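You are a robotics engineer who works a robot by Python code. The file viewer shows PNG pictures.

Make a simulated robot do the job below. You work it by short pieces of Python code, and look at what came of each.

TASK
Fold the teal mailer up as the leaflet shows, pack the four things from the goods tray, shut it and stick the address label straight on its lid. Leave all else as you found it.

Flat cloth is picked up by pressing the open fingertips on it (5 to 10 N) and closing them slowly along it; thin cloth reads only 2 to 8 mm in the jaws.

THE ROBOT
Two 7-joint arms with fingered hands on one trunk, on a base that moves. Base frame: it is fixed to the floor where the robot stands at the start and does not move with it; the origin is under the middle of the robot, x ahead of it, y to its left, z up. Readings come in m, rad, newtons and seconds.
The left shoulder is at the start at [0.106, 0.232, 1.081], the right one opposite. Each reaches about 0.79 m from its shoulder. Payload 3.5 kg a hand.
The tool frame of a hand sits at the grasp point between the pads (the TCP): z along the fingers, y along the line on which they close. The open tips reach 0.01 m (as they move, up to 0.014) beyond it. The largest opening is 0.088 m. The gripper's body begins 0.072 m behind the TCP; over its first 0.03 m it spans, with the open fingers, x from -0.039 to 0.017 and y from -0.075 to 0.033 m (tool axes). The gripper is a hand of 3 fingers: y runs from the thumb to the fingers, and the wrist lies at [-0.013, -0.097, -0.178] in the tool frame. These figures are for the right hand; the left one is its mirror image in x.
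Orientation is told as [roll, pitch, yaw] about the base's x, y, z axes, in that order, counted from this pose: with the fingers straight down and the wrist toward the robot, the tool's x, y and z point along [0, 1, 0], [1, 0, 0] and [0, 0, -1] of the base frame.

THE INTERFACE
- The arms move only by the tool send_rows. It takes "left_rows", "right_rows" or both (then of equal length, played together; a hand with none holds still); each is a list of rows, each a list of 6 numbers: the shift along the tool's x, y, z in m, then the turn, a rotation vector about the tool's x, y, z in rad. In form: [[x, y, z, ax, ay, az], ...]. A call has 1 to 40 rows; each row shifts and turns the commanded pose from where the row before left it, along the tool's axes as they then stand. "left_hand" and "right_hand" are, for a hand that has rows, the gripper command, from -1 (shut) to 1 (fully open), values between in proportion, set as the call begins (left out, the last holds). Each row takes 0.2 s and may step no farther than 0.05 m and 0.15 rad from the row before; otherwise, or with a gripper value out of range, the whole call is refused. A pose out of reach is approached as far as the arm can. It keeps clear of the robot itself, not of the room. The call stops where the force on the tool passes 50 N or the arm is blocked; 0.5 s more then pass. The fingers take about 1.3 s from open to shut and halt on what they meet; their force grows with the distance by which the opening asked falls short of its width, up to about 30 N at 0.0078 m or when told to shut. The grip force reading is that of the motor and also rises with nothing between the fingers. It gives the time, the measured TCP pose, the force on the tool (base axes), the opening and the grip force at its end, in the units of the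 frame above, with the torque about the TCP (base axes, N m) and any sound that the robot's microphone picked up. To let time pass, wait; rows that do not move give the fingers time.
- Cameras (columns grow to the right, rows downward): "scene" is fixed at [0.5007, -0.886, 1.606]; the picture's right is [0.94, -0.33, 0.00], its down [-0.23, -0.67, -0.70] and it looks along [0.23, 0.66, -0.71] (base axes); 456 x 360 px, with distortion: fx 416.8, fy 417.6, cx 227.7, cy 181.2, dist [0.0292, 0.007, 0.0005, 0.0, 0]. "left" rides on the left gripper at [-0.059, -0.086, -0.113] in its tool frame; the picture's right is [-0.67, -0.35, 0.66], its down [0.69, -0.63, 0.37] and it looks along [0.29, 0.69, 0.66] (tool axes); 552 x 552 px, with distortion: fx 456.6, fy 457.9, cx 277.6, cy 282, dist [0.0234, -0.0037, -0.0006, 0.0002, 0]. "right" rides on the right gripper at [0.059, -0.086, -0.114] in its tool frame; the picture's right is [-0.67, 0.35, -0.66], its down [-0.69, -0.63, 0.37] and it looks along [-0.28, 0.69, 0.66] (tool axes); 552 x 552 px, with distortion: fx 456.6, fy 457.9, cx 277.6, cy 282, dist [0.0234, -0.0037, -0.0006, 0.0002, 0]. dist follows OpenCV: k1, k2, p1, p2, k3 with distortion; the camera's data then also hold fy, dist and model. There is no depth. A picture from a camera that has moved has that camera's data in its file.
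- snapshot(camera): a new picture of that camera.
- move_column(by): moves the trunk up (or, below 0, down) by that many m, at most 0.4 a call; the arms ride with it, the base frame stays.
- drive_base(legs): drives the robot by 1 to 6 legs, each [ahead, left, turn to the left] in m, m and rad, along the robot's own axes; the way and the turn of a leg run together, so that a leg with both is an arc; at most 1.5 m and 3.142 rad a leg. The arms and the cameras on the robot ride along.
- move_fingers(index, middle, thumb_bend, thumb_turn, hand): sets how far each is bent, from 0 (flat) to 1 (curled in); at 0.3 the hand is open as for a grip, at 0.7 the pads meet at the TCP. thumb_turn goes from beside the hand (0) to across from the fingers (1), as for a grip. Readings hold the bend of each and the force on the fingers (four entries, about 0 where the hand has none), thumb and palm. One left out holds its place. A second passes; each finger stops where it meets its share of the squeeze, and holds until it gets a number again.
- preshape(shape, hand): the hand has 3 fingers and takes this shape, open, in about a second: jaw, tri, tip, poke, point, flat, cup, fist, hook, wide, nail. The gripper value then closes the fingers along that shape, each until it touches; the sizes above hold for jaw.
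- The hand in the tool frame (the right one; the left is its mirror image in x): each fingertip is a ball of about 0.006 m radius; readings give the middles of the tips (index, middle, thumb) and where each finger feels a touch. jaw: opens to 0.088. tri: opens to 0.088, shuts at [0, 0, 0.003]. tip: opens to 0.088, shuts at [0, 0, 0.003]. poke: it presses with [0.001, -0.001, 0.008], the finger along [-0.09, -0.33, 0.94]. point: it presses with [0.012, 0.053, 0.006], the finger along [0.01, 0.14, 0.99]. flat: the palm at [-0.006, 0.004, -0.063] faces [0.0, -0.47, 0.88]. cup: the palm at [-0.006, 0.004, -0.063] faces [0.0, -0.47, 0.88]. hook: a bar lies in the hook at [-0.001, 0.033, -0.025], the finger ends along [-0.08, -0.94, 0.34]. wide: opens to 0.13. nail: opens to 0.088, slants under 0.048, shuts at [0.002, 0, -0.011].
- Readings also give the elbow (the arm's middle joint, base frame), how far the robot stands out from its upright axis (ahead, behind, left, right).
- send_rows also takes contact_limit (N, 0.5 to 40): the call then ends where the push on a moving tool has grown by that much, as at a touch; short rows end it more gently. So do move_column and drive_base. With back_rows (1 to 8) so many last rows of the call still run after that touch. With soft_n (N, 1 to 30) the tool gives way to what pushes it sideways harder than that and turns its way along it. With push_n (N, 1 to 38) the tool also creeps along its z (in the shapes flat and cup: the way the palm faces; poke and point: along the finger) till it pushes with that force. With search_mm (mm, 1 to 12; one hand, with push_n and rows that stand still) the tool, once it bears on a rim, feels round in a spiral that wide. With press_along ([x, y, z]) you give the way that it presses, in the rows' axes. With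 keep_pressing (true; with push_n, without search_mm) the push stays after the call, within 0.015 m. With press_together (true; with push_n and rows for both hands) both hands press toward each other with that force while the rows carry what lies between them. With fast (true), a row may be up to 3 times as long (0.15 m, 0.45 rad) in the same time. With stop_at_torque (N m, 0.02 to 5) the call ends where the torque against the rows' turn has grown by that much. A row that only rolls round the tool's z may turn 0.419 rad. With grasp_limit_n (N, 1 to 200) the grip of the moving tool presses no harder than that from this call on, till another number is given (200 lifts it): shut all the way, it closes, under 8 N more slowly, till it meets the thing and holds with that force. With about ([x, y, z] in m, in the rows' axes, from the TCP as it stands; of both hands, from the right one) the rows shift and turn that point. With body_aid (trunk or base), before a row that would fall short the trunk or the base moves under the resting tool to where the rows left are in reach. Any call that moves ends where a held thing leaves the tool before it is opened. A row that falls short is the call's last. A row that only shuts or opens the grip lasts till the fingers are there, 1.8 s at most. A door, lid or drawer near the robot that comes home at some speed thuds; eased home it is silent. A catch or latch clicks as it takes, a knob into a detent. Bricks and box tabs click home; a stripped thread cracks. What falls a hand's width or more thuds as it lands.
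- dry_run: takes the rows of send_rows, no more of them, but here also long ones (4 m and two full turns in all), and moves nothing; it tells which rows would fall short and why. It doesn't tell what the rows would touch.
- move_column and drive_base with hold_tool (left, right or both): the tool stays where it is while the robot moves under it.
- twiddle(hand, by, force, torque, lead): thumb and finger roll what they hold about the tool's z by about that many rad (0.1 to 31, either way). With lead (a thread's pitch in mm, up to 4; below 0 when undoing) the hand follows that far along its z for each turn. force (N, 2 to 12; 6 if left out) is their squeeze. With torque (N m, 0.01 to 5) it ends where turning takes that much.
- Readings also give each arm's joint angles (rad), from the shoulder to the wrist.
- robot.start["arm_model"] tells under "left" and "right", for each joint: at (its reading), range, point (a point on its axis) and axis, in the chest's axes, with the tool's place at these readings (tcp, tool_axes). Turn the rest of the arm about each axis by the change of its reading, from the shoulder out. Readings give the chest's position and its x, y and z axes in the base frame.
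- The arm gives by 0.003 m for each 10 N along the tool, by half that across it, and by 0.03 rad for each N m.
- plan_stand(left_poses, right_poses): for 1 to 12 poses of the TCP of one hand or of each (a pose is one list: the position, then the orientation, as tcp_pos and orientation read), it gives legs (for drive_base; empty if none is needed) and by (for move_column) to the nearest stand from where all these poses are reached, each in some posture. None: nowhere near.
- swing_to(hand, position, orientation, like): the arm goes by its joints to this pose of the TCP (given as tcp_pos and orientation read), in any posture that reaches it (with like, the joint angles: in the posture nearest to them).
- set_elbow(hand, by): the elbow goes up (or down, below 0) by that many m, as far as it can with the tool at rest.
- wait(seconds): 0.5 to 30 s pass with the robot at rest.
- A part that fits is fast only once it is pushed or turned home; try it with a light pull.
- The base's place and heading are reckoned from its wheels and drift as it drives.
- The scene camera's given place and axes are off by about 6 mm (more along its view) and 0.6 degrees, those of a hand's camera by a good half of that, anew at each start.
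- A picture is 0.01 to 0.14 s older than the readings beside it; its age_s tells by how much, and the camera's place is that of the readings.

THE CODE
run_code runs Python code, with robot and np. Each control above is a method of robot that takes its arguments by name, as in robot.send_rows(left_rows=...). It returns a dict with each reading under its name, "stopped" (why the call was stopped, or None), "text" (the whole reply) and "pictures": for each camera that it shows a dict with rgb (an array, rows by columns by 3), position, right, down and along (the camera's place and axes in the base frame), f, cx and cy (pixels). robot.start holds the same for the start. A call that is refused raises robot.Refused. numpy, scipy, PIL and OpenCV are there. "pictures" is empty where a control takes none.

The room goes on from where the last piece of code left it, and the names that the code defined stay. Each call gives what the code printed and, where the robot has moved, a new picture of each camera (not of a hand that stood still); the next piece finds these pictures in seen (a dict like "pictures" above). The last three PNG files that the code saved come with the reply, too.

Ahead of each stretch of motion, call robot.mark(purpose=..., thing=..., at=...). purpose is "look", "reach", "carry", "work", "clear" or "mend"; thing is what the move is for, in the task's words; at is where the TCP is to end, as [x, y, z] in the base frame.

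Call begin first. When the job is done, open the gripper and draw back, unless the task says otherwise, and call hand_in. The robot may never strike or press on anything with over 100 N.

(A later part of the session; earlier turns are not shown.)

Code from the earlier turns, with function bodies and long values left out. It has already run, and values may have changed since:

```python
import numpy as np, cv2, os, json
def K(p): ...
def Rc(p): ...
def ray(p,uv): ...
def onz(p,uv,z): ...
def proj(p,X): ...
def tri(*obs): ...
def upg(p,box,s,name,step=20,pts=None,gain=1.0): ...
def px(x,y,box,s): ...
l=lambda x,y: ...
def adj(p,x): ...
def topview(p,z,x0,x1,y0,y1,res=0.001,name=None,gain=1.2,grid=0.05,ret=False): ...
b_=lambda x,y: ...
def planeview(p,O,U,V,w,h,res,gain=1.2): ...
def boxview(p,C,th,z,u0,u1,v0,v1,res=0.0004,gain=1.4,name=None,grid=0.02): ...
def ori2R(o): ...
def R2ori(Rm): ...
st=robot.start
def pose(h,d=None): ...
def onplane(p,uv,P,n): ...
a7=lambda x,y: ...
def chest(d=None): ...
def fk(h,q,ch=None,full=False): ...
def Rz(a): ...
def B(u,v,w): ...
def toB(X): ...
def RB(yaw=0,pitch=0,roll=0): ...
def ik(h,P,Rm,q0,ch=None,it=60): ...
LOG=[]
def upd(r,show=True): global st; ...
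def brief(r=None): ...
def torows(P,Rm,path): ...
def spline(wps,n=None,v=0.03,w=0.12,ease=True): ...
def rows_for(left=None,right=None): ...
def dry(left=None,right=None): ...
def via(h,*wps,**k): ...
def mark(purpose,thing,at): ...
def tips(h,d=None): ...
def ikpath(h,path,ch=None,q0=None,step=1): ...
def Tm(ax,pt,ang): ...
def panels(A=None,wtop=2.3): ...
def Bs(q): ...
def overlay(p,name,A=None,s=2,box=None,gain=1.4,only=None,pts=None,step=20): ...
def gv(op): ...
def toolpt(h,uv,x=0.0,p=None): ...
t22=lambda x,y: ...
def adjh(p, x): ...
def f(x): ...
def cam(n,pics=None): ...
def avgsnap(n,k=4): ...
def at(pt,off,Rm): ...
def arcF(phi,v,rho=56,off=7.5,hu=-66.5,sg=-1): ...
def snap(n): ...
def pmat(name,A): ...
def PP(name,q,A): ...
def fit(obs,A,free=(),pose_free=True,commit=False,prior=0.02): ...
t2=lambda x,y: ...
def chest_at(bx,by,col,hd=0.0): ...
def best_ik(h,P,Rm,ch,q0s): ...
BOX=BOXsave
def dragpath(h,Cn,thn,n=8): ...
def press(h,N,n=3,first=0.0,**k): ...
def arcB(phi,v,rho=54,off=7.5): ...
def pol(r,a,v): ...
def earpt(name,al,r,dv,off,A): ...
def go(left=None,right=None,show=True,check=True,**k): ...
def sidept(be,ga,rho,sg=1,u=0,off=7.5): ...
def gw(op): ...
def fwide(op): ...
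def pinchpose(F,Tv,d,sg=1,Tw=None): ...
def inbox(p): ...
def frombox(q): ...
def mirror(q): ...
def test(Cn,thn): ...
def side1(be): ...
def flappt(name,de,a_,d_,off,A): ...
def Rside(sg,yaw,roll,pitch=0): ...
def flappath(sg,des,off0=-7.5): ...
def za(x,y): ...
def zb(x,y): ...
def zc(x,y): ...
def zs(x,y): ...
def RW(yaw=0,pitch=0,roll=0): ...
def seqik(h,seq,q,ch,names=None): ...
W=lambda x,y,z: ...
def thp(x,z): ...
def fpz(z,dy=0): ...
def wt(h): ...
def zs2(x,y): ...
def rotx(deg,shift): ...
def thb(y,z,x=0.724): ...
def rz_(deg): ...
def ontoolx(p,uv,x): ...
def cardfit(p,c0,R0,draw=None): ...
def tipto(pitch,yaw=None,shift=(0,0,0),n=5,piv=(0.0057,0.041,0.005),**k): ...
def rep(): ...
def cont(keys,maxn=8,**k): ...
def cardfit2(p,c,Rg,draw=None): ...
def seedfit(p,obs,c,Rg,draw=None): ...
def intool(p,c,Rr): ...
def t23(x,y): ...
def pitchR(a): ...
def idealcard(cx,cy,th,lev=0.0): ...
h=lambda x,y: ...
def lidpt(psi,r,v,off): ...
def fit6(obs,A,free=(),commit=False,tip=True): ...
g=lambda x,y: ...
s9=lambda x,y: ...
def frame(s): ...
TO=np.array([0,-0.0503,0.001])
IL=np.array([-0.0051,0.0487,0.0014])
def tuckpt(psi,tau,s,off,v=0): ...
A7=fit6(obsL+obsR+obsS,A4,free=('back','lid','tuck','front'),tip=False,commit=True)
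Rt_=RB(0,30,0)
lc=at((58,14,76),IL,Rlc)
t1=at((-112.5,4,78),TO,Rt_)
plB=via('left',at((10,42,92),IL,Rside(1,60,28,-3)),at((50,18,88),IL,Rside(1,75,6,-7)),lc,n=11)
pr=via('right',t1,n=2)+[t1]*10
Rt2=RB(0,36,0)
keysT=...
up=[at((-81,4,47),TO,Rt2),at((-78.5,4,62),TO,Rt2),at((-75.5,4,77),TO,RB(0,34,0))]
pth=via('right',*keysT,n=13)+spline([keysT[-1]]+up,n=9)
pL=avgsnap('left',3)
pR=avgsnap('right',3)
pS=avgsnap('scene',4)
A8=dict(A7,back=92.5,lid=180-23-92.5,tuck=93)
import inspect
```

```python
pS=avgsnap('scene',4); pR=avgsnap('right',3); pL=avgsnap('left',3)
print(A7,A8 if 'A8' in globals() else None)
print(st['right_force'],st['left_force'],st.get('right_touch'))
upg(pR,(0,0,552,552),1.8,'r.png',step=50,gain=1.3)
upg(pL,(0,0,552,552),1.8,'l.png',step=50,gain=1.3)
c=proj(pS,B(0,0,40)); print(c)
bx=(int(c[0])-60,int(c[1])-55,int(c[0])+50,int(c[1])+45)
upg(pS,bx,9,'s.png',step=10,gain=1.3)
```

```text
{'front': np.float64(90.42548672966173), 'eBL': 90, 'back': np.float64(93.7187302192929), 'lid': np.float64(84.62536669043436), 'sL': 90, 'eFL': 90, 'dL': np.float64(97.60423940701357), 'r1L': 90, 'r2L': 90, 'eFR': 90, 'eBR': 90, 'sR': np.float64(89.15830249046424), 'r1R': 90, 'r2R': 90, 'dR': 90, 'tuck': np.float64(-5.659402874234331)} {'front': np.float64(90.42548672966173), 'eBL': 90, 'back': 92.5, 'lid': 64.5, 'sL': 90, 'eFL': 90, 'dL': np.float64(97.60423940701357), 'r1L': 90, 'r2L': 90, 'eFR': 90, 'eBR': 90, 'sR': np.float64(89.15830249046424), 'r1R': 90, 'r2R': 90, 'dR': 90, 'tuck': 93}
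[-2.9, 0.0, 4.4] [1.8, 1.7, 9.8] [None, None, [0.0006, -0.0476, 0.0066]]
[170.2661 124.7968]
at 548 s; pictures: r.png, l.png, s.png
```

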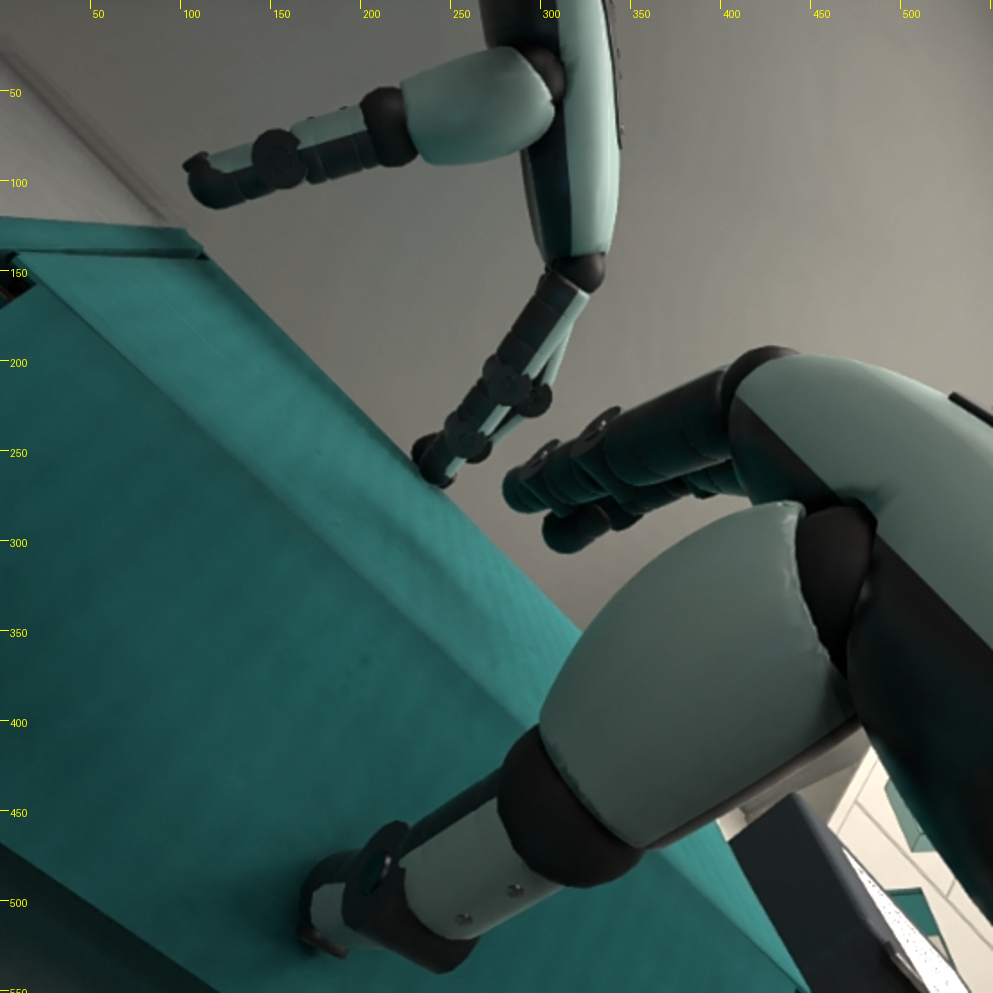

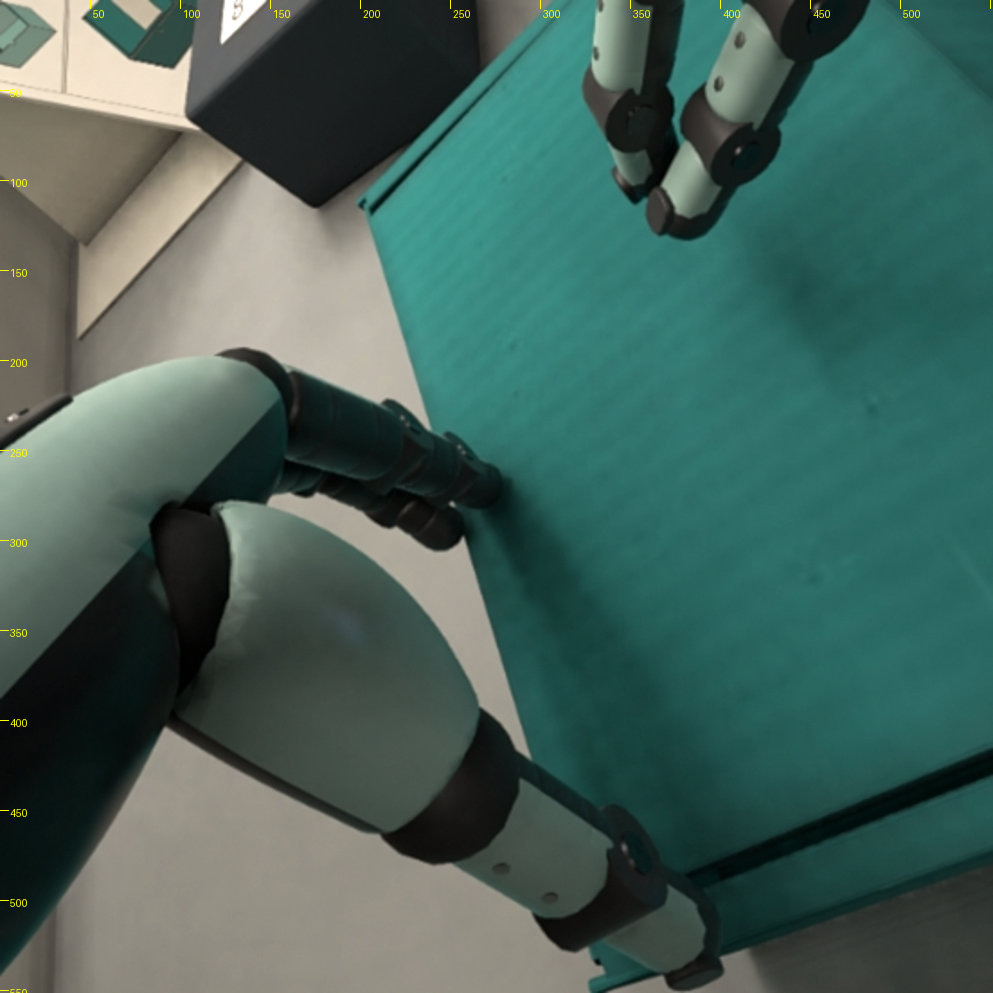

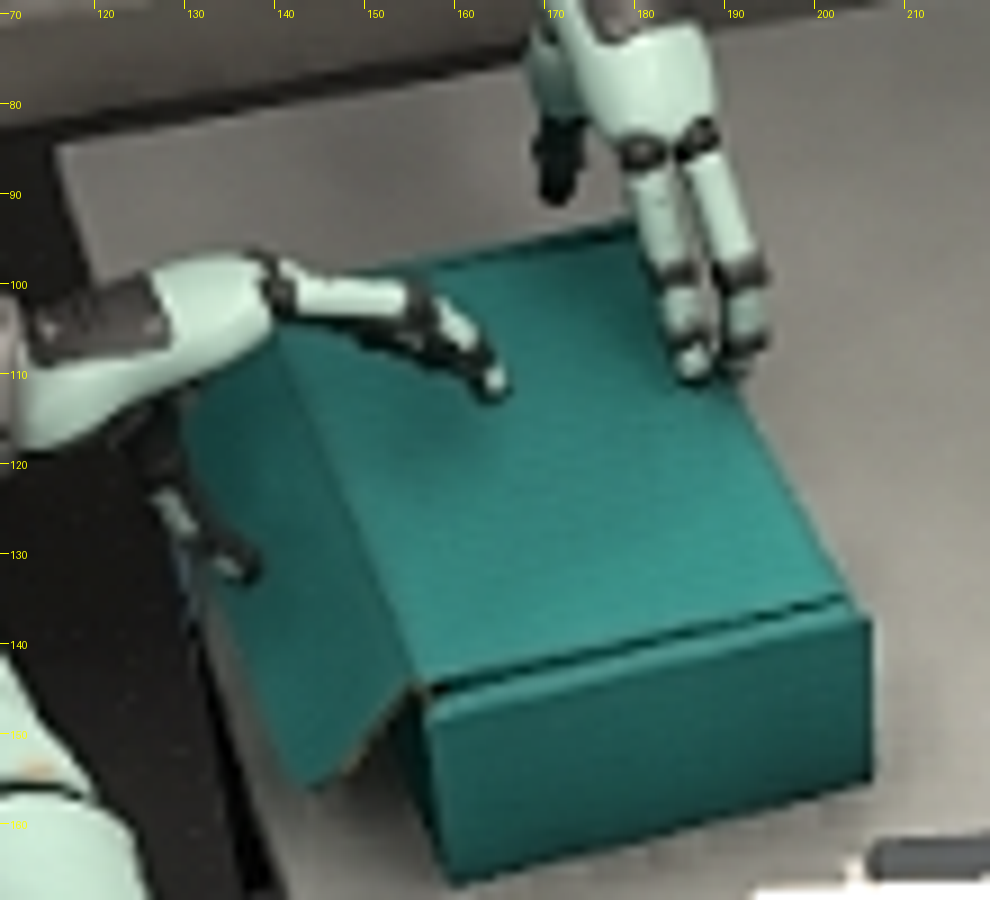

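```python
A9=dict(A7,back=93.5,lid=85,tuck=52)
overlay(pS,'s.png',A9,s=9,box=bx,gain=1.3,only=['lid','tuck','front','back','sR'],step=10)
overlay(pR,'r.png',A9,s=1.8,gain=1.5,only=['lid','tuck','front','back'],step=50)
overlay(pL,'l.png',A9,s=1.8,gain=1.3,only=['lid','tuck','front','back','sL','sR'],step=50)
print(TO, toB(pose('right')[0]+pose('right')[1]@TO))
for psi,tau in [(1.5,52),(3,60),(5,70),(8,77),(12,85),(18,92),(24,98),(28,103),(28,108)]:
    print(psi,tau,np.round(tuckpt(psi,tau,44,7),1),np.round(tuckpt(psi,tau,59,0),1),np.round(tuckpt(psi,tau,0,0),1))
```

```text
[ 0.     -0.0503  0.001 ] [-97.3166   4.1507  41.8688]
1.5 52 [-96.3   0.   39.5] [-100.5    0.    23.5] [-63.   0.  69.]
3 60 [-92.7   0.   39.3] [-95.    0.   22.9] [-62.8   0.   72.3]
5 70 [-87.5   0.   39.8] [-87.5   0.   23.3] [-62.5   0.   76.8]
8 77 [-84.1   0.   44.8] [-82.9   0.   28.3] [-61.8   0.   83.4]
12 85 [-79.8   0.   52.1] [-77.5   0.   35.7] [-60.2   0.   92.1]
18 92 [-75.6   0.   64.6] [-73.    0.   48.2] [-56.8   0.  104.9]
24 98 [-70.9   0.   77. ] [-68.3   0.   60.6] [-52.    0.  117.4]
28 103 [-66.3   0.   84.6] [-63.4   0.   68.3] [-48.1   0.  125.3]
28 108 [-62.7   0.   83.2] [-58.4   0.   67.2] [-48.1   0.  125.3]
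at 548 s; pictures: s.png, r.png, l.png
```

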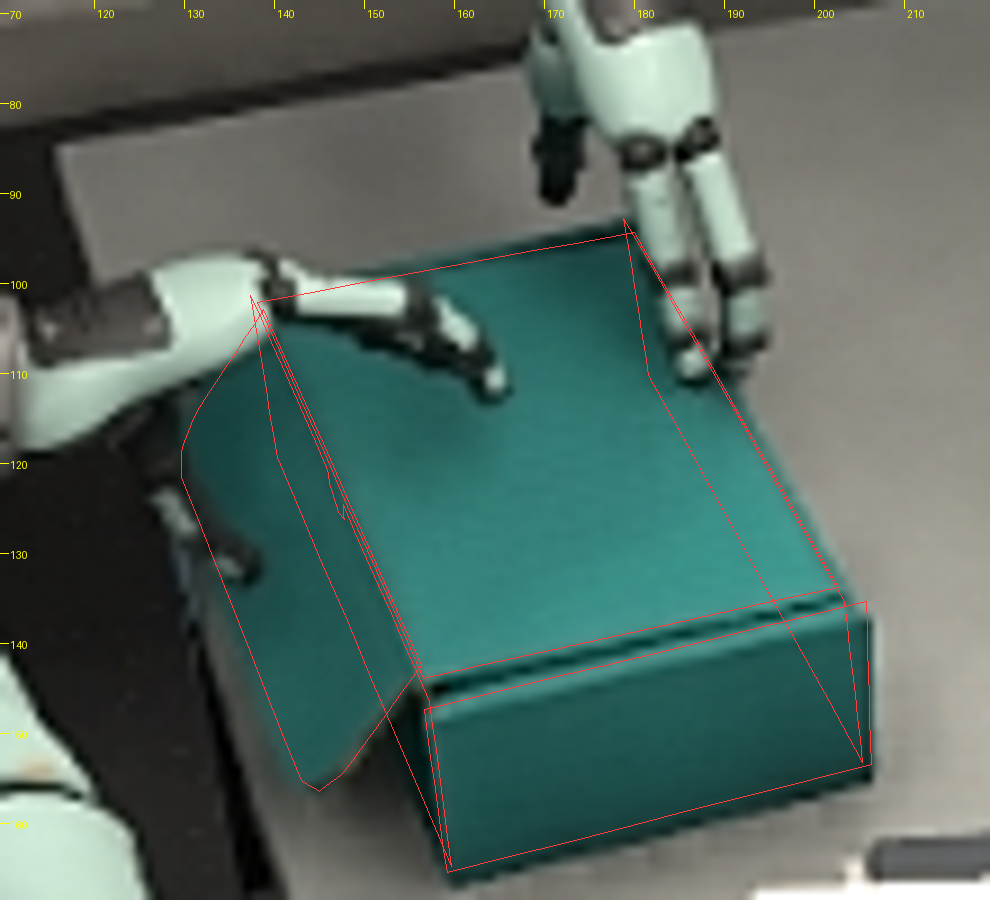

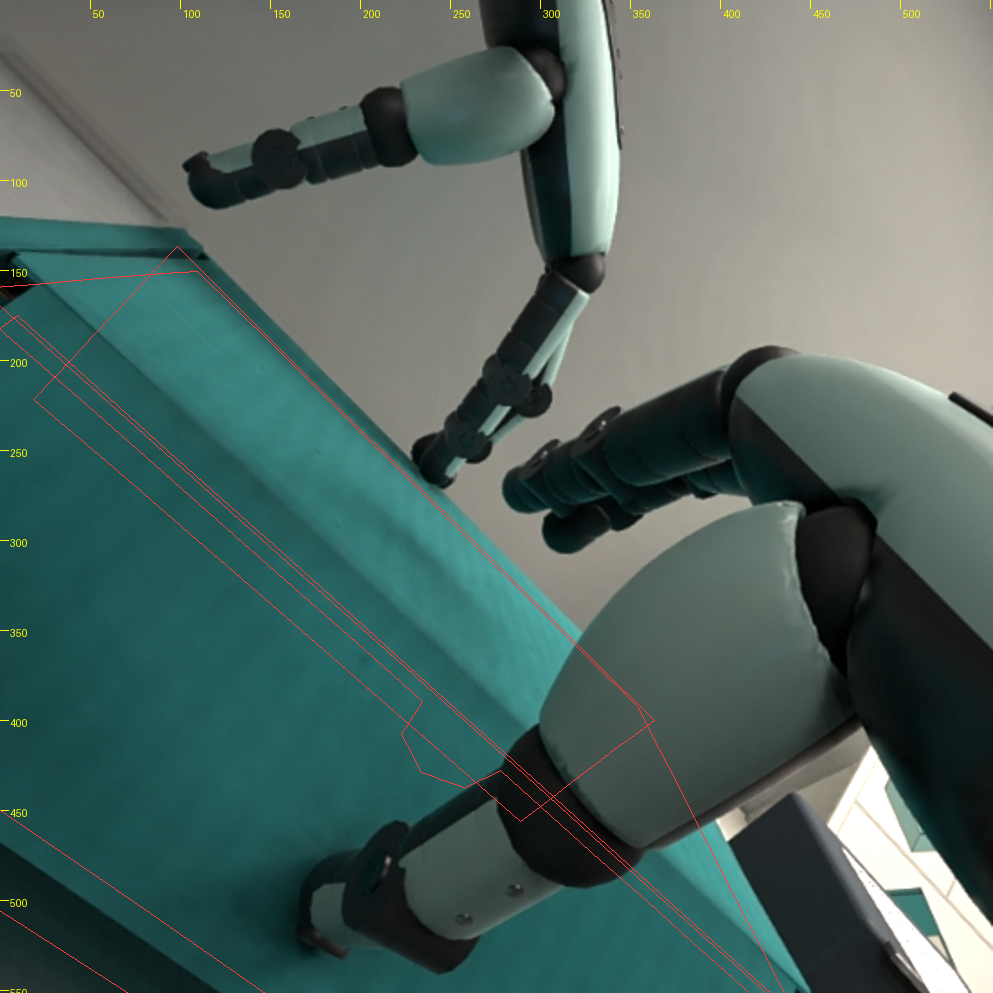

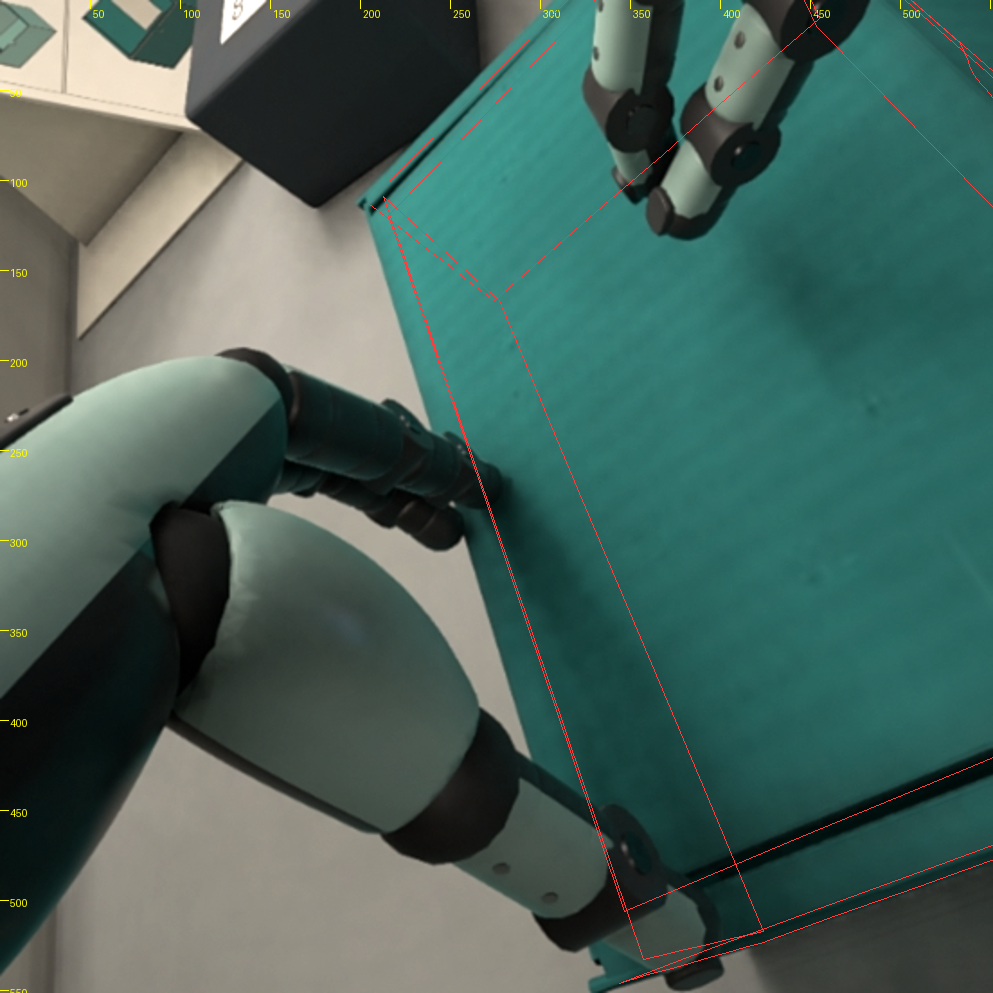

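```python
wp=[at((u,4,w),TO,Rt2) for u,w in [(-92,41.5),(-87,43.5),(-83,48.5),(-80.5,55),(-78.5,62)]]
mark('work','tuck flap of the mailer',wp[-1][0])
r=go(right=via('right',*wp,n=14),contact_limit=24)
print(r['text'][:400]); print(tips('right')); print(tips('left')); print(st['right_force'],st['left_force'],st.get('right_touch'),st.get('left_touch'))
```

```text
t 551.5 stopped: None
  left B [51.6 60.6 82.7] ori [  0.6   7.2 -75. ] F [ 4.78 -0.53  8.3 ] op 0.0888 ff [0.0, 14.9, 0.0, 0.0, 0.1, 0.0] elb [0.4944, 0.3726, 1.0473]
  right B [-37.7   4.5  91.1] ori [  0.1 -36.    2.8] F [-5.29  0.25  1.4 ] op 0.0787 ff [0.0, 0.0, 0.1, 0.0, 4.7, 0.0] elb [0.4988, -0.2349, 0.968]
  >> right joints allow a turn about the tool's z of: [0.524, -2.094]
t: 551.5
left_tcp_pos: [0.7194, 0.126, 0.9229]
left_orientation: [0.01, 0.126, -1.309]
left_force: [4.8, -0.3, 8.3]
left_still pressing with: 8
left_ft_torque: [-0.38, -0.26, 0.23]
left_opening: 0.0888
left_grip_force: 0.1
left_shape: wide
left_bend: [0.3, 0.3, 0.3, 0.97]
left_finger forces: [0.0, 14.9, 0.0, 0.0, 0.1, 0.0]
left_fingertips: [[-0.0052, 0.0497, 0.0023], [0.0089, 0.0512, 0.0043], [0.0
[[  2.4659   9.29   116.8446]
 [  4.3143  -6.1086 116.6855]
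 [-78.2534   4.08    62.0651]]
[[ 56.9645  11.579   74.1211]
 [ 71.0283  13.35    72.0885]
 [ 41.2159 109.9493  87.7847]]
[-5.3, 0.0, 1.4] [4.8, -0.3, 8.3] [None, None, [-0.0006, -0.0493, 0.0047]] [None, [0.007, 0.0516, 0.0098], None]
at 552 s; pictures: scene, right
```

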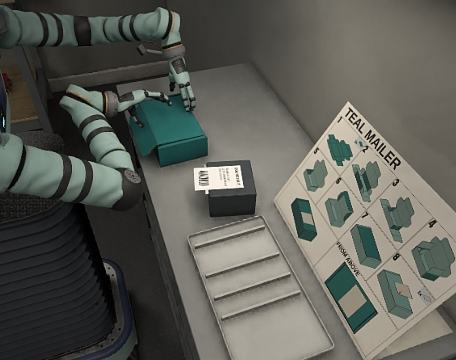

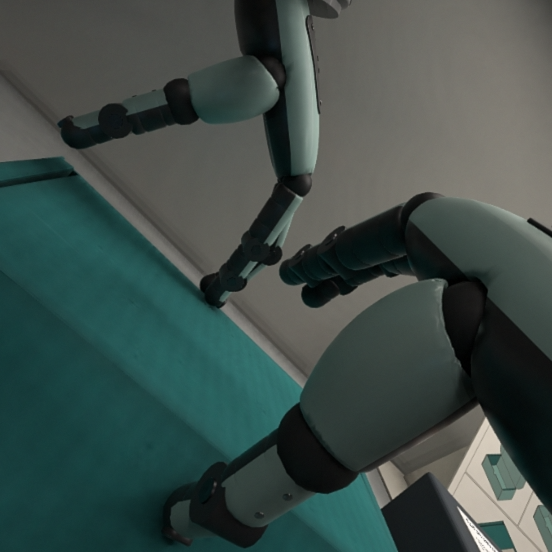

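```python
pS=avgsnap('scene',4); pR=avgsnap('right',3); pL=avgsnap('left',3)
upg(pR,(0,0,552,552),1.8,'r.png',step=50,gain=1.5)
upg(pL,(0,0,552,552),1.8,'l.png',step=50,gain=1.3)
overlay(pS,'s.png',A9,s=9,box=bx,gain=1.3,only=['front','back','sR'],step=10)
```

```text
at 555 s; pictures: r.png, l.png, s.png
```

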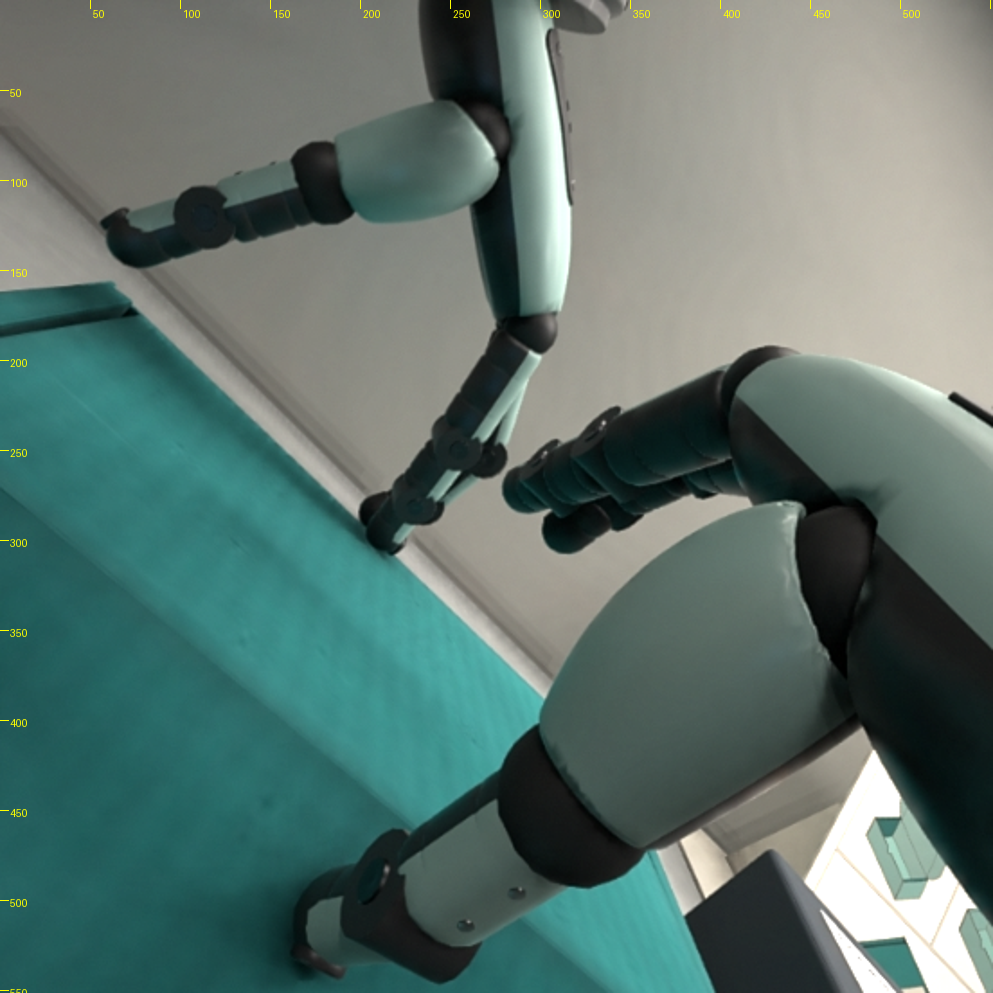

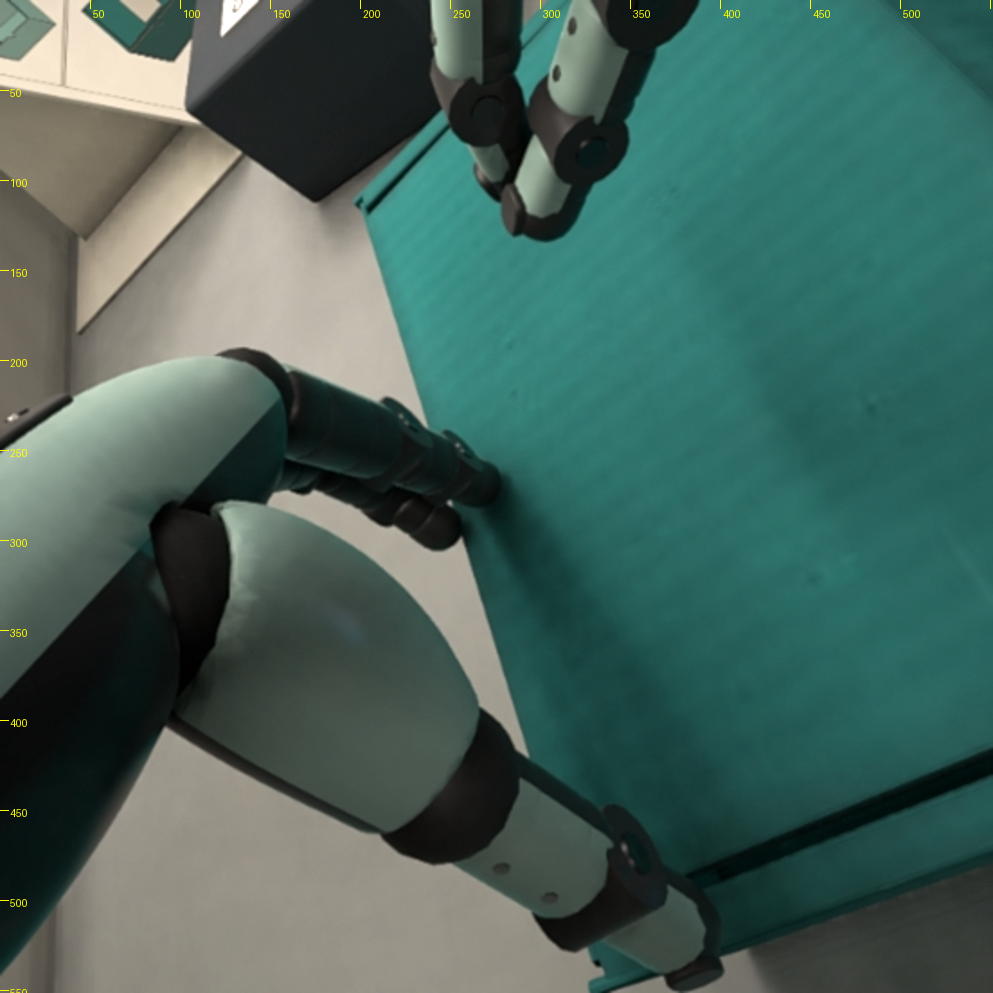

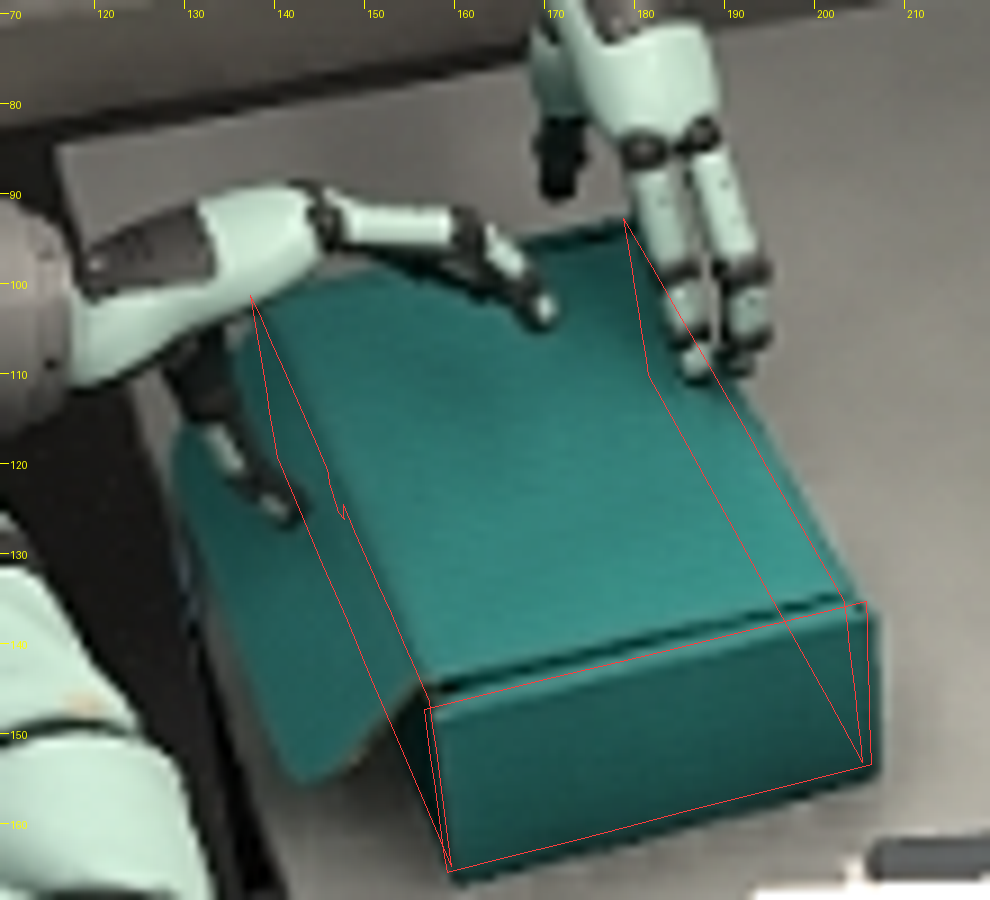

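```python
for d in LOG[-26:]:
    if 'right_tcp_pos' not in d: continue
    try:
        print(d['t'],str(d['stopped'])[:18],'R',np.round(tips('right',d)[[0,2]]).astype(int).tolist(),d['right_force'],d['right_finger forces'],'L',np.round(tips('left',d)[[1]]).astype(int).tolist(),d['left_force'])
    except Exception as e: print(e)
print(st['text'])
```

```text
482.4 None R [[36, -619, 12], [-26, -556, 31]] [0.0, -0.1, 0.1] [0.0, 0.1, 0.0, 0.1, 0.1, 0.0] L [[89, 187, 108]] [0.0, 1.0, 0.0]
483.9 None R [[25, -609, 14], [-37, -546, 31]] [-0.1, 0.5, 0.5] [0.1, 0.3, 0.0, 0.0, 0.0, 0.1] L [[89, 187, 108]] [-0.2, -1.0, 0.7]
485.3 None R [[25, -608, 15], [-37, -545, 32]] [0.4, 0.2, 0.2] [0.1, 0.1, 0.0, 0.1, 0.0, 0.1] L [[89, 187, 107]] [-0.3, 0.7, -0.3]
487.1 None R [[23, -612, 12], [-39, -555, 14]] [-0.2, -0.5, 0.2] [0.1, 0.0, 0.0, 0.1, 0.0, 0.1] L [[89, 187, 108]] [-0.5, 0.4, -0.1]
488.6 None R [[19, -607, 13], [-34, -561, 13]] [0.3, 0.9, -0.7] [6.4, 1.9, 0.0, 0.0, 8.6, 0.0] L [[89, 187, 108]] [0.0, 0.8, -0.3]
490.0 None R [[17, -605, 44], [-35, -558, 44]] [-0.4, 0.1, -0.6] [7.0, 1.1, 0.1, 0.0, 8.6, 0.1] L [[89, 187, 108]] [-1.0, -0.3, -0.2]
496.4 None R [[28, 2, 66], [-40, 5, 67]] [-0.1, -0.8, -1.0] [6.7, 0.3, 0.0, 0.0, 7.2, 0.0] L [[89, 189, 105]] [0.5, 0.3, -0.3]
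497.4 None R [[29, -2, 42], [-39, 1, 42]] [-1.0, -0.1, -0.9] [6.3, 0.1, 0.0, 0.0, 6.7, 0.1] L [[89, 189, 105]] [0.8, 0.9, 0.4]
498.8 stopped in row 4 ( R [[27, 2, 32], [-41, 5, 32]] [0.1, -0.4, -0.2] [6.2, 0.2, 0.0, 0.0, 7.0, 0.0] L [[89, 189, 104]] [-0.2, 0.6, -0.1]
501.1 None R [[39, -1, 44], [-48, 5, 44]] [-0.6, 0.2, 0.4] [0.1, 0.1, 0.1, 0.0, 0.0, 0.0] L [[89, 189, 105]] [0.3, -0.4, 0.2]
503.9 None R [[2, -2, 42], [-12, -15, 37]] [-0.7, 0.7, 0.9] [0.0, 0.0, 0.1, 0.0, 0.1, 0.0] L [[105, 128, 108]] [0.4, -0.2, -0.5]
505.2 None R [[0, -2, 40], [-12, -15, 36]] [-1.8, -1.0, 9.7] [0.1, 0.0, 0.0, 0.1, 9.5, 0.0] L [[105, 128, 108]] [0.5, -0.5, 0.5]
510.4 None R [[0, -1, 40], [-13, -16, 35]] [-0.3, -0.1, 9.4] [0.0, 0.0, 0.0, 0.0, 9.6, 0.0] L [[53, 80, 109]] [-0.9, 2.5, 0.3]
512.4 None R [[0, -2, 40], [-13, -15, 36]] [0.0, 0.3, 10.4] [0.0, 0.1, 0.0, 0.0, 10.0, 0.1] L [[62, 119, 105]] [-0.2, -0.1, 0.3]
516.2 None R [[0, -1, 40], [-14, -16, 36]] [-0.3, -1.8, 9.3] [0.0, 0.0, 0.0, 0.0, 9.6, 0.0] L [[53, 66, 168]] [0.8, 0.4, 1.3]
519.3 None R [[-137, 1, 106], [-154, -6, 99]] [0.0, 0.2, -0.9] [0.0, 0.1, 0.0, 0.0, 0.0, 0.0] L [[30, 70, 150]] [1.9, -0.5, 2.5]
520.9 None R [[-95, 22, 69], [-111, 18, 55]] [-3.7, -2.7, 9.1] [11.3, 0.0, 0.0, 0.0, 0.0, 0.0] L [[30, 69, 149]] [1.2, 0.2, -0.5]
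522.0 stopped in row 2 ( R [[-96, 24, 69], [-111, 20, 55]] [0.6, 1.1, 6.0] [6.7, 0.0, 0.0, 0.0, 0.0, 0.1] L [[31, 69, 150]] [1.0, 0.4, 0.1]
525.4 None R [[-70, 54, 65], [-83, 48, 52]] [-4.4, -0.6, 0.8] [1.2, 3.8, 0.0, 0.0, 0.0, 0.1] L [[14, 64, 151]] [3.4, -0.2, 1.4]
528.0 None R [[-70, 54, 64], [-83, 49, 50]] [1.1, -0.3, 0.3] [0.1, 0.1, 0.0, 0.0, 0.0, 0.0] L [[28, 61, 117]] [0.5, -0.6, 3.4]
533.1 None R [[-130, 5, 112], [-146, -3, 105]] [0.1, 0.1, -0.6] [0.0, 0.1, 0.0, 0.0, 0.0, 0.1] L [[0, 55, 77]] [1.2, 0.4, 2.6]
535.6 None R [[-29, 9, 132], [-113, 4, 84]] [-0.3, -0.3, 0.8] [0.0, 0.0, 0.1, 0.0, 0.0, 0.1] L [[2, 54, 76]] [-0.2, 0.5, 2.5]
538.6 None R [[-28, 9, 125], [-113, 5, 78]] [0.5, 0.4, 0.8] [0.0, 0.0, 0.1, 0.0, 0.4, 0.0] L [[70, 15, 74]] [-0.4, -1.3, -0.3]
539.9 None R [[-29, 9, 125], [-111, 6, 79]] [-0.2, 0.4, 0.3] [0.1, 0.0, 0.0, 0.0, 0.4, 0.0] L [[69, 14, 72]] [0.1, 1.3, 7.7]
544.1 stopped in row 12  R [[-16, 9, 96], [-94, 3, 44]] [-2.9, 0.0, 4.4] [0.1, 0.1, 0.0, 0.1, 5.0, 0.0] L [[72, 12, 72]] [1.8, 1.7, 9.8]
551.5 None R [[2, 9, 117], [-78, 4, 62]] [-5.3, 0.0, 1.4] [0.0, 0.0, 0.1, 0.0, 4.7, 0.0] L [[71, 13, 72]] [4.8, -0.3, 8.3]
t: 551.5
left_tcp_pos: [0.7194, 0.126, 0.9229]
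left_orientation: [0.01, 0.126, -1.309]
left_force: [4.8, -0.3, 8.3]
left_still pressing with: 8
left_ft_torque: [-0.38, -0.26, 0.23]
left_opening: 0.0888
left_grip_force: 0.1
left_shape: wide
left_bend: [0.3, 0.3, 0.3, 0.97]
left_finger forces: [0.0, 14.9, 0.0, 0.0, 0.1, 0.0]
left_fingertips: [[-0.0052, 0.0497, 0.0023], [0.0089, 0.0512, 0.0043], [0.0003, -0.0507, 0.0013]]
left_touch: [-, [0.007, 0.0516, 0.0098], -]
left_joint angles: [0.981, 0.801, -0.627, 1.628, 1.897, -1.669, -0.019]
left_elbow: [0.4944, 0.3726, 1.0473]
right_tcp_pos: [0.6329, 0.0657, 0.9313]
right_orientation: [0.001, -0.629, 0.048]
right_force: [-5.3, 0.0, 1.4]
right_ft_torque: [0.0, 0.2, 0.0]
right_opening: 0.0787
right_grip_force: 0.0
right_shape: jaw
right_bend: [0.31, 0.3, 0.38, 0.97]
right_finger forces: [0.0, 0.0, 0.1, 0.0, 4.7, 0.0]
right_fingertips: [[0.0048, 0.0476, 0.0028], [-0.0106, 0.049, 0.004], [-0.0004, -0.0499, -0.0004]]
right_touch: [-, -, [-0.0006, -0.0493, 0.0047]]
right_joint angles: [1.007, 0.138, -1.288, 1.922, 0.428, -2.323, 2.246]
right_elbow: [0.4988, -0.2349, 0.968]
right joints allow a turn about the tool's z of: [0.524, -2.094]
trunk travel left (down, up): [-0.238, 0.216]
robot x, y, heading: [0.1978, -0.0272, 0.004]
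stands out: [0.56, 0.236, 0.479, 0.301]
chest position: [0.2133, -0.0264, 1.1619]
chest axes: [[0.9919, 0.0034, -0.1269], [-0.0035, 1.0, -0.0009], [0.1269, 0.0013, 0.9919]]
at 555 s; pictures: none, as the robot has not moved
```

```python
P_,R_=pose('right')
def onx(p,uv,x0):
    o=R_.T@(np.array(p['position'])-P_); d=R_.T@ray(p,uv); return (o+d*(x0-o[0])/d[0])*1000
upg(pR,(140,260,440,552),3.4,'r.png',step=20,gain=2.0,pts=proj(pR,P_+np.array(st['right_fingertips'])@R_.T))
for nm,uv,x0 in [('disc',(207,489),0.008),('ball',(178,517),0),('j2',(315,445),0),('pad top1',(185,483),0),('pad top2',(240,450),0),('pad top3',(277,427),0),('back1',(250,545),0),('back2',(308,492),0),('nail',(178,537),0)]:
    print(nm,np.round(onx(pR,uv,x0),1))
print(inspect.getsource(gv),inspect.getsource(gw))
# earlier thumb positions for other bends
seenb=set()
for d in LOG:
    if 'right_bend' in d:
        k=(round(d['right_bend'][2],1),round(d['right_bend'][3],1),round(d['right_bend'][0],1),d['right_shape'])
        if k not in seenb: seenb.add(k); print(d['t'],d['right_shape'],d['right_bend'],d['right_fingertips'],d['right_opening'])
```

```text
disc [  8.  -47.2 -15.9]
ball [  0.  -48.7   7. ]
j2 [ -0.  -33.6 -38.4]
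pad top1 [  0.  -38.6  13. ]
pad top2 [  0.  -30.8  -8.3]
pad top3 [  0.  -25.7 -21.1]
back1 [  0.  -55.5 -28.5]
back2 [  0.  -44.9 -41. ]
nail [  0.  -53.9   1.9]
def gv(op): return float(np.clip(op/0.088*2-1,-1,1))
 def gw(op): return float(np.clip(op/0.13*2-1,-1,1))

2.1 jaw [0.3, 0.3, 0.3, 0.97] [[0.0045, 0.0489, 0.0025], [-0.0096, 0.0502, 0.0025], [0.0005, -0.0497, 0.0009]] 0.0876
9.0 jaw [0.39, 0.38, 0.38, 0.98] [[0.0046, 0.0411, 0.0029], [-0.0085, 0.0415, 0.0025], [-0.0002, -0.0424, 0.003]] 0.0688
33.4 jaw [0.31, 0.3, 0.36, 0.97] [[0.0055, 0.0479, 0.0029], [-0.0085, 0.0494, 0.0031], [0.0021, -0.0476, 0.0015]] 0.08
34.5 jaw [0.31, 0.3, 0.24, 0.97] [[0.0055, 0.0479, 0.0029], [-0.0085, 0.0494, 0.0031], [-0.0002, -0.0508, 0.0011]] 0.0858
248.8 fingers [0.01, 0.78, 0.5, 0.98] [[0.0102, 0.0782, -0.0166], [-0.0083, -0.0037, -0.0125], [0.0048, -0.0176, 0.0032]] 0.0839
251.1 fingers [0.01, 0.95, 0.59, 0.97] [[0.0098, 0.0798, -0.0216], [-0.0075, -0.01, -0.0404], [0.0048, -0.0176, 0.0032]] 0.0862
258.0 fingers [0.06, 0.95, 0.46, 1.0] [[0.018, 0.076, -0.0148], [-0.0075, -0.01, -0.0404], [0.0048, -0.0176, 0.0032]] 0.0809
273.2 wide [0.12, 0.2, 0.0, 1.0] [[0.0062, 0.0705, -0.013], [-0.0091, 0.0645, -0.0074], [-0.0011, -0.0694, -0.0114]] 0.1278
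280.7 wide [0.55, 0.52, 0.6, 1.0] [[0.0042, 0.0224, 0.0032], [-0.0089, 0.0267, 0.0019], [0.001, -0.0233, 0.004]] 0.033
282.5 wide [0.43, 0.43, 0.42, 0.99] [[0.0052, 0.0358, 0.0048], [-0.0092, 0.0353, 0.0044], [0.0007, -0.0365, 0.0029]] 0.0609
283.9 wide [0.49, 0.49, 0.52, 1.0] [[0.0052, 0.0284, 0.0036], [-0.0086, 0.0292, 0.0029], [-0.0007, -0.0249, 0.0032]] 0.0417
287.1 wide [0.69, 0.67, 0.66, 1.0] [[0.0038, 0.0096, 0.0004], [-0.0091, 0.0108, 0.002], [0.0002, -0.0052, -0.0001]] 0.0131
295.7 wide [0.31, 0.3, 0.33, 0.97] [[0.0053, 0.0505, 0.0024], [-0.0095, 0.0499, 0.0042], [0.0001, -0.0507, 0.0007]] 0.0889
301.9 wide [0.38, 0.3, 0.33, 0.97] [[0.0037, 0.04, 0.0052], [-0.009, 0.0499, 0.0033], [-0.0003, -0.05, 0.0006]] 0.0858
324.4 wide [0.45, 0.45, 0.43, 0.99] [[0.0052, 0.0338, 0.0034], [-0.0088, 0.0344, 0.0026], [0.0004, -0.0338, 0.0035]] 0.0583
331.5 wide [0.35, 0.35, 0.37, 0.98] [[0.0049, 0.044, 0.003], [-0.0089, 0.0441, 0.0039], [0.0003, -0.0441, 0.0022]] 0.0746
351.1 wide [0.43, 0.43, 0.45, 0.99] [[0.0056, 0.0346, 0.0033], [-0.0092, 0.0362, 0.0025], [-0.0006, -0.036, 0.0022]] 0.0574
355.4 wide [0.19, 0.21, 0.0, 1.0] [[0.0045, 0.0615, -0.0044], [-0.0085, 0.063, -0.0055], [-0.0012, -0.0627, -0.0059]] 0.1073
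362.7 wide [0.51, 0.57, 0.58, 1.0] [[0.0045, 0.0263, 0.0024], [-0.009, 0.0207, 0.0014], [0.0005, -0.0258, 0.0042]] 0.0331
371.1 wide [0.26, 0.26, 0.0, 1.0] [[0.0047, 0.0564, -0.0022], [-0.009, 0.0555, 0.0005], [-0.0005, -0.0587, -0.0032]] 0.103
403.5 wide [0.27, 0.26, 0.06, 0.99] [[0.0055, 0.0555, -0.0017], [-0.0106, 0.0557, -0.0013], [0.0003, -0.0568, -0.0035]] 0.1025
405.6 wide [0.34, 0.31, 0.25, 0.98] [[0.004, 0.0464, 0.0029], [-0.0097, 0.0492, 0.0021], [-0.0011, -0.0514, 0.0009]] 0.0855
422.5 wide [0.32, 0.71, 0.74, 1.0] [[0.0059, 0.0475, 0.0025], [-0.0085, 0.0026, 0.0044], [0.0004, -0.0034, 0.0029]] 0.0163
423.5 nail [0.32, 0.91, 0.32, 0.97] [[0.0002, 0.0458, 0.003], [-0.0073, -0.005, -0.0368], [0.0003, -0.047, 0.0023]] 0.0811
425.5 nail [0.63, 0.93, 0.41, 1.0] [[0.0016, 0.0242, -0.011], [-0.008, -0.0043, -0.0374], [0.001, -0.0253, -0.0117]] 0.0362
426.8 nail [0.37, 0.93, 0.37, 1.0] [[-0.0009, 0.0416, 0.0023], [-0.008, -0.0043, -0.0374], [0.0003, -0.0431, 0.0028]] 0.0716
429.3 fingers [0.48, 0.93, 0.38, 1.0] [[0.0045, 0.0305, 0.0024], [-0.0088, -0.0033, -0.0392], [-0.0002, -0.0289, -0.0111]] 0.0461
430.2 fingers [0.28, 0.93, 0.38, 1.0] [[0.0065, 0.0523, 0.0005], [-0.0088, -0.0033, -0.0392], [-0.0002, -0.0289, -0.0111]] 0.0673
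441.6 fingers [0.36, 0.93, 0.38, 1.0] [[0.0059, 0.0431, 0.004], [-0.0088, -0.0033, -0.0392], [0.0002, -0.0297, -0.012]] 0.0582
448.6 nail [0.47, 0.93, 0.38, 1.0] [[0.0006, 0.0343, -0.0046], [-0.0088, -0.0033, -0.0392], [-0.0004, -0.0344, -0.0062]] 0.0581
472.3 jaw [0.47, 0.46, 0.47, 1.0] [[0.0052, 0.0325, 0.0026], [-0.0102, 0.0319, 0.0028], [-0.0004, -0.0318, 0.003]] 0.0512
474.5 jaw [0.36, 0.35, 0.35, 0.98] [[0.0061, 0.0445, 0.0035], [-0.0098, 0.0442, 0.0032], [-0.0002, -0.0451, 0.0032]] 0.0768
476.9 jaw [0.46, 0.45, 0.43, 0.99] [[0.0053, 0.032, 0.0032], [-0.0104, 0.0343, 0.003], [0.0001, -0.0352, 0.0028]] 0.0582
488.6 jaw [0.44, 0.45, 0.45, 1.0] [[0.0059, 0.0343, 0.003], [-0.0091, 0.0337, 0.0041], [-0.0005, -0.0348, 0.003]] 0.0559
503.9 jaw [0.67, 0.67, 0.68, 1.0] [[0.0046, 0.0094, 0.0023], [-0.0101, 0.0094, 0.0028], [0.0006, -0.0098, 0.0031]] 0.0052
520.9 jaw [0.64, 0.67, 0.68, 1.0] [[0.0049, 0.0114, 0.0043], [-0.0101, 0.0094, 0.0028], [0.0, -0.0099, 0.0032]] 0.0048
at 555 s; pictures: r.png
```

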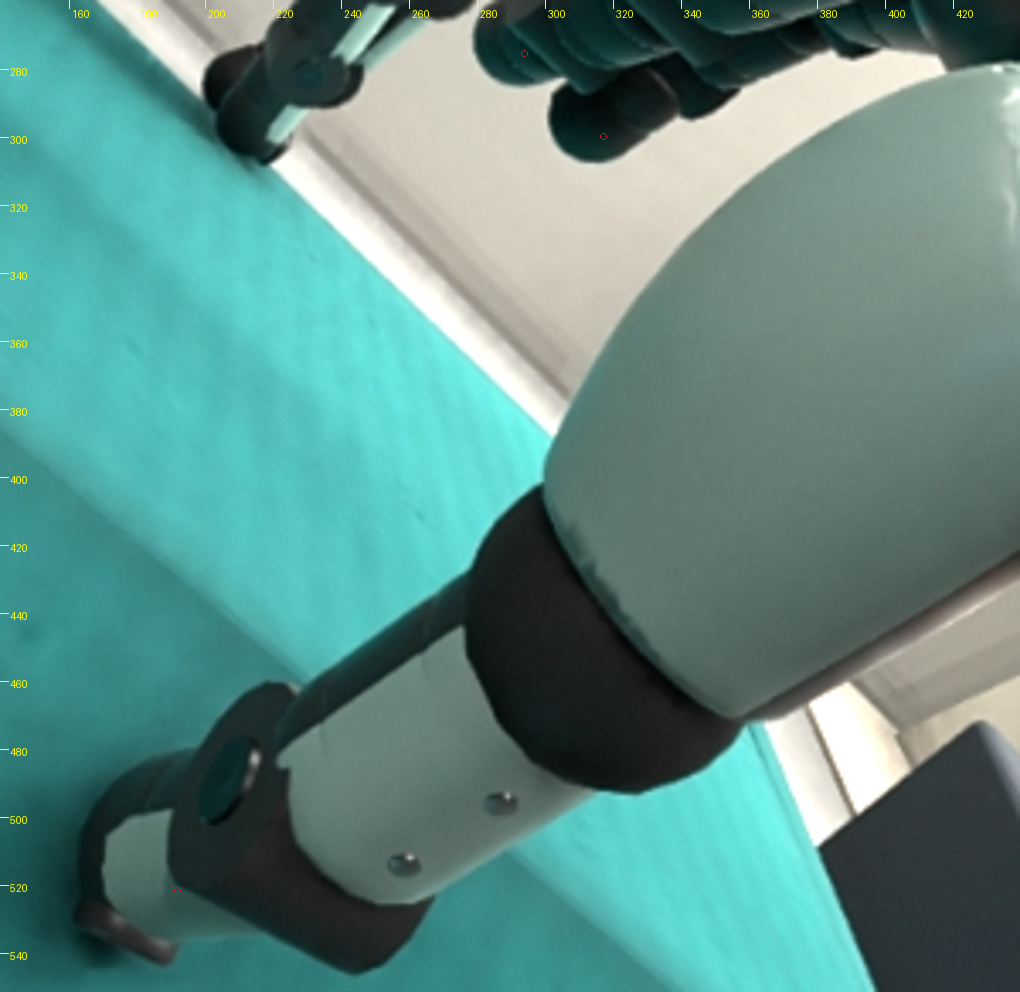

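```python
Rt3=RB(0,32,0)
wp=[at((-92,3,59),TO,Rt2),at((-112,2,55),TO,RB(0,34,0)),at((-130,1,54),TO,Rt3)]
mark('mend','tuck flap of the mailer',wp[-1][0])
r=go(right=via('right',*wp,n=6))
print(tips('right')); print(tips('left'))
pS=avgsnap('scene',4); pR=avgsnap('right',3); pL=avgsnap('left',3)
upg(pR,(0,0,552,552),1.8,'r.png',step=50,gain=1.5)
upg(pL,(0,0,552,552),1.8,'l.png',step=50,gain=1.3)
overlay(pS,'s.png',A9,s=9,box=bx,gain=1.3,only=['front','back','sR'],step=10)
```

```text
t 556.5 stopped: None
  left B [52.  60.8 82.5] ori [  0.5   7.3 -75.2] F [ 3.49 -0.37  7.8 ] op 0.0895 ff [2.0, 11.1, 0.0, 0.0, 0.0, 0.0] elb [0.4924, 0.3747, 1.0482]
  right B [-85.4  -0.   79.5] ori [ -0.2 -32.5   2.8] F [0.41 0.18 0.  ] op 0.0872 ff [0.0, 0.0, 0.1, 0.0, 0.0, 0.0] elb [0.4609, -0.2305, 0.934]
  >> right joints allow a turn about the tool's z of: [0.524, -2.269]
[[ -43.8002    4.7619  102.7338]
 [ -41.998   -10.6415  102.5143]
 [-126.8364   -0.7409   51.4242]]
[[ 57.4377  12.627   74.641 ]
 [ 71.5038  14.3611  72.5918]
 [ 41.774  110.1506  87.6853]]
at 557 s; pictures: scene, right, r.png, l.png, s.png
```

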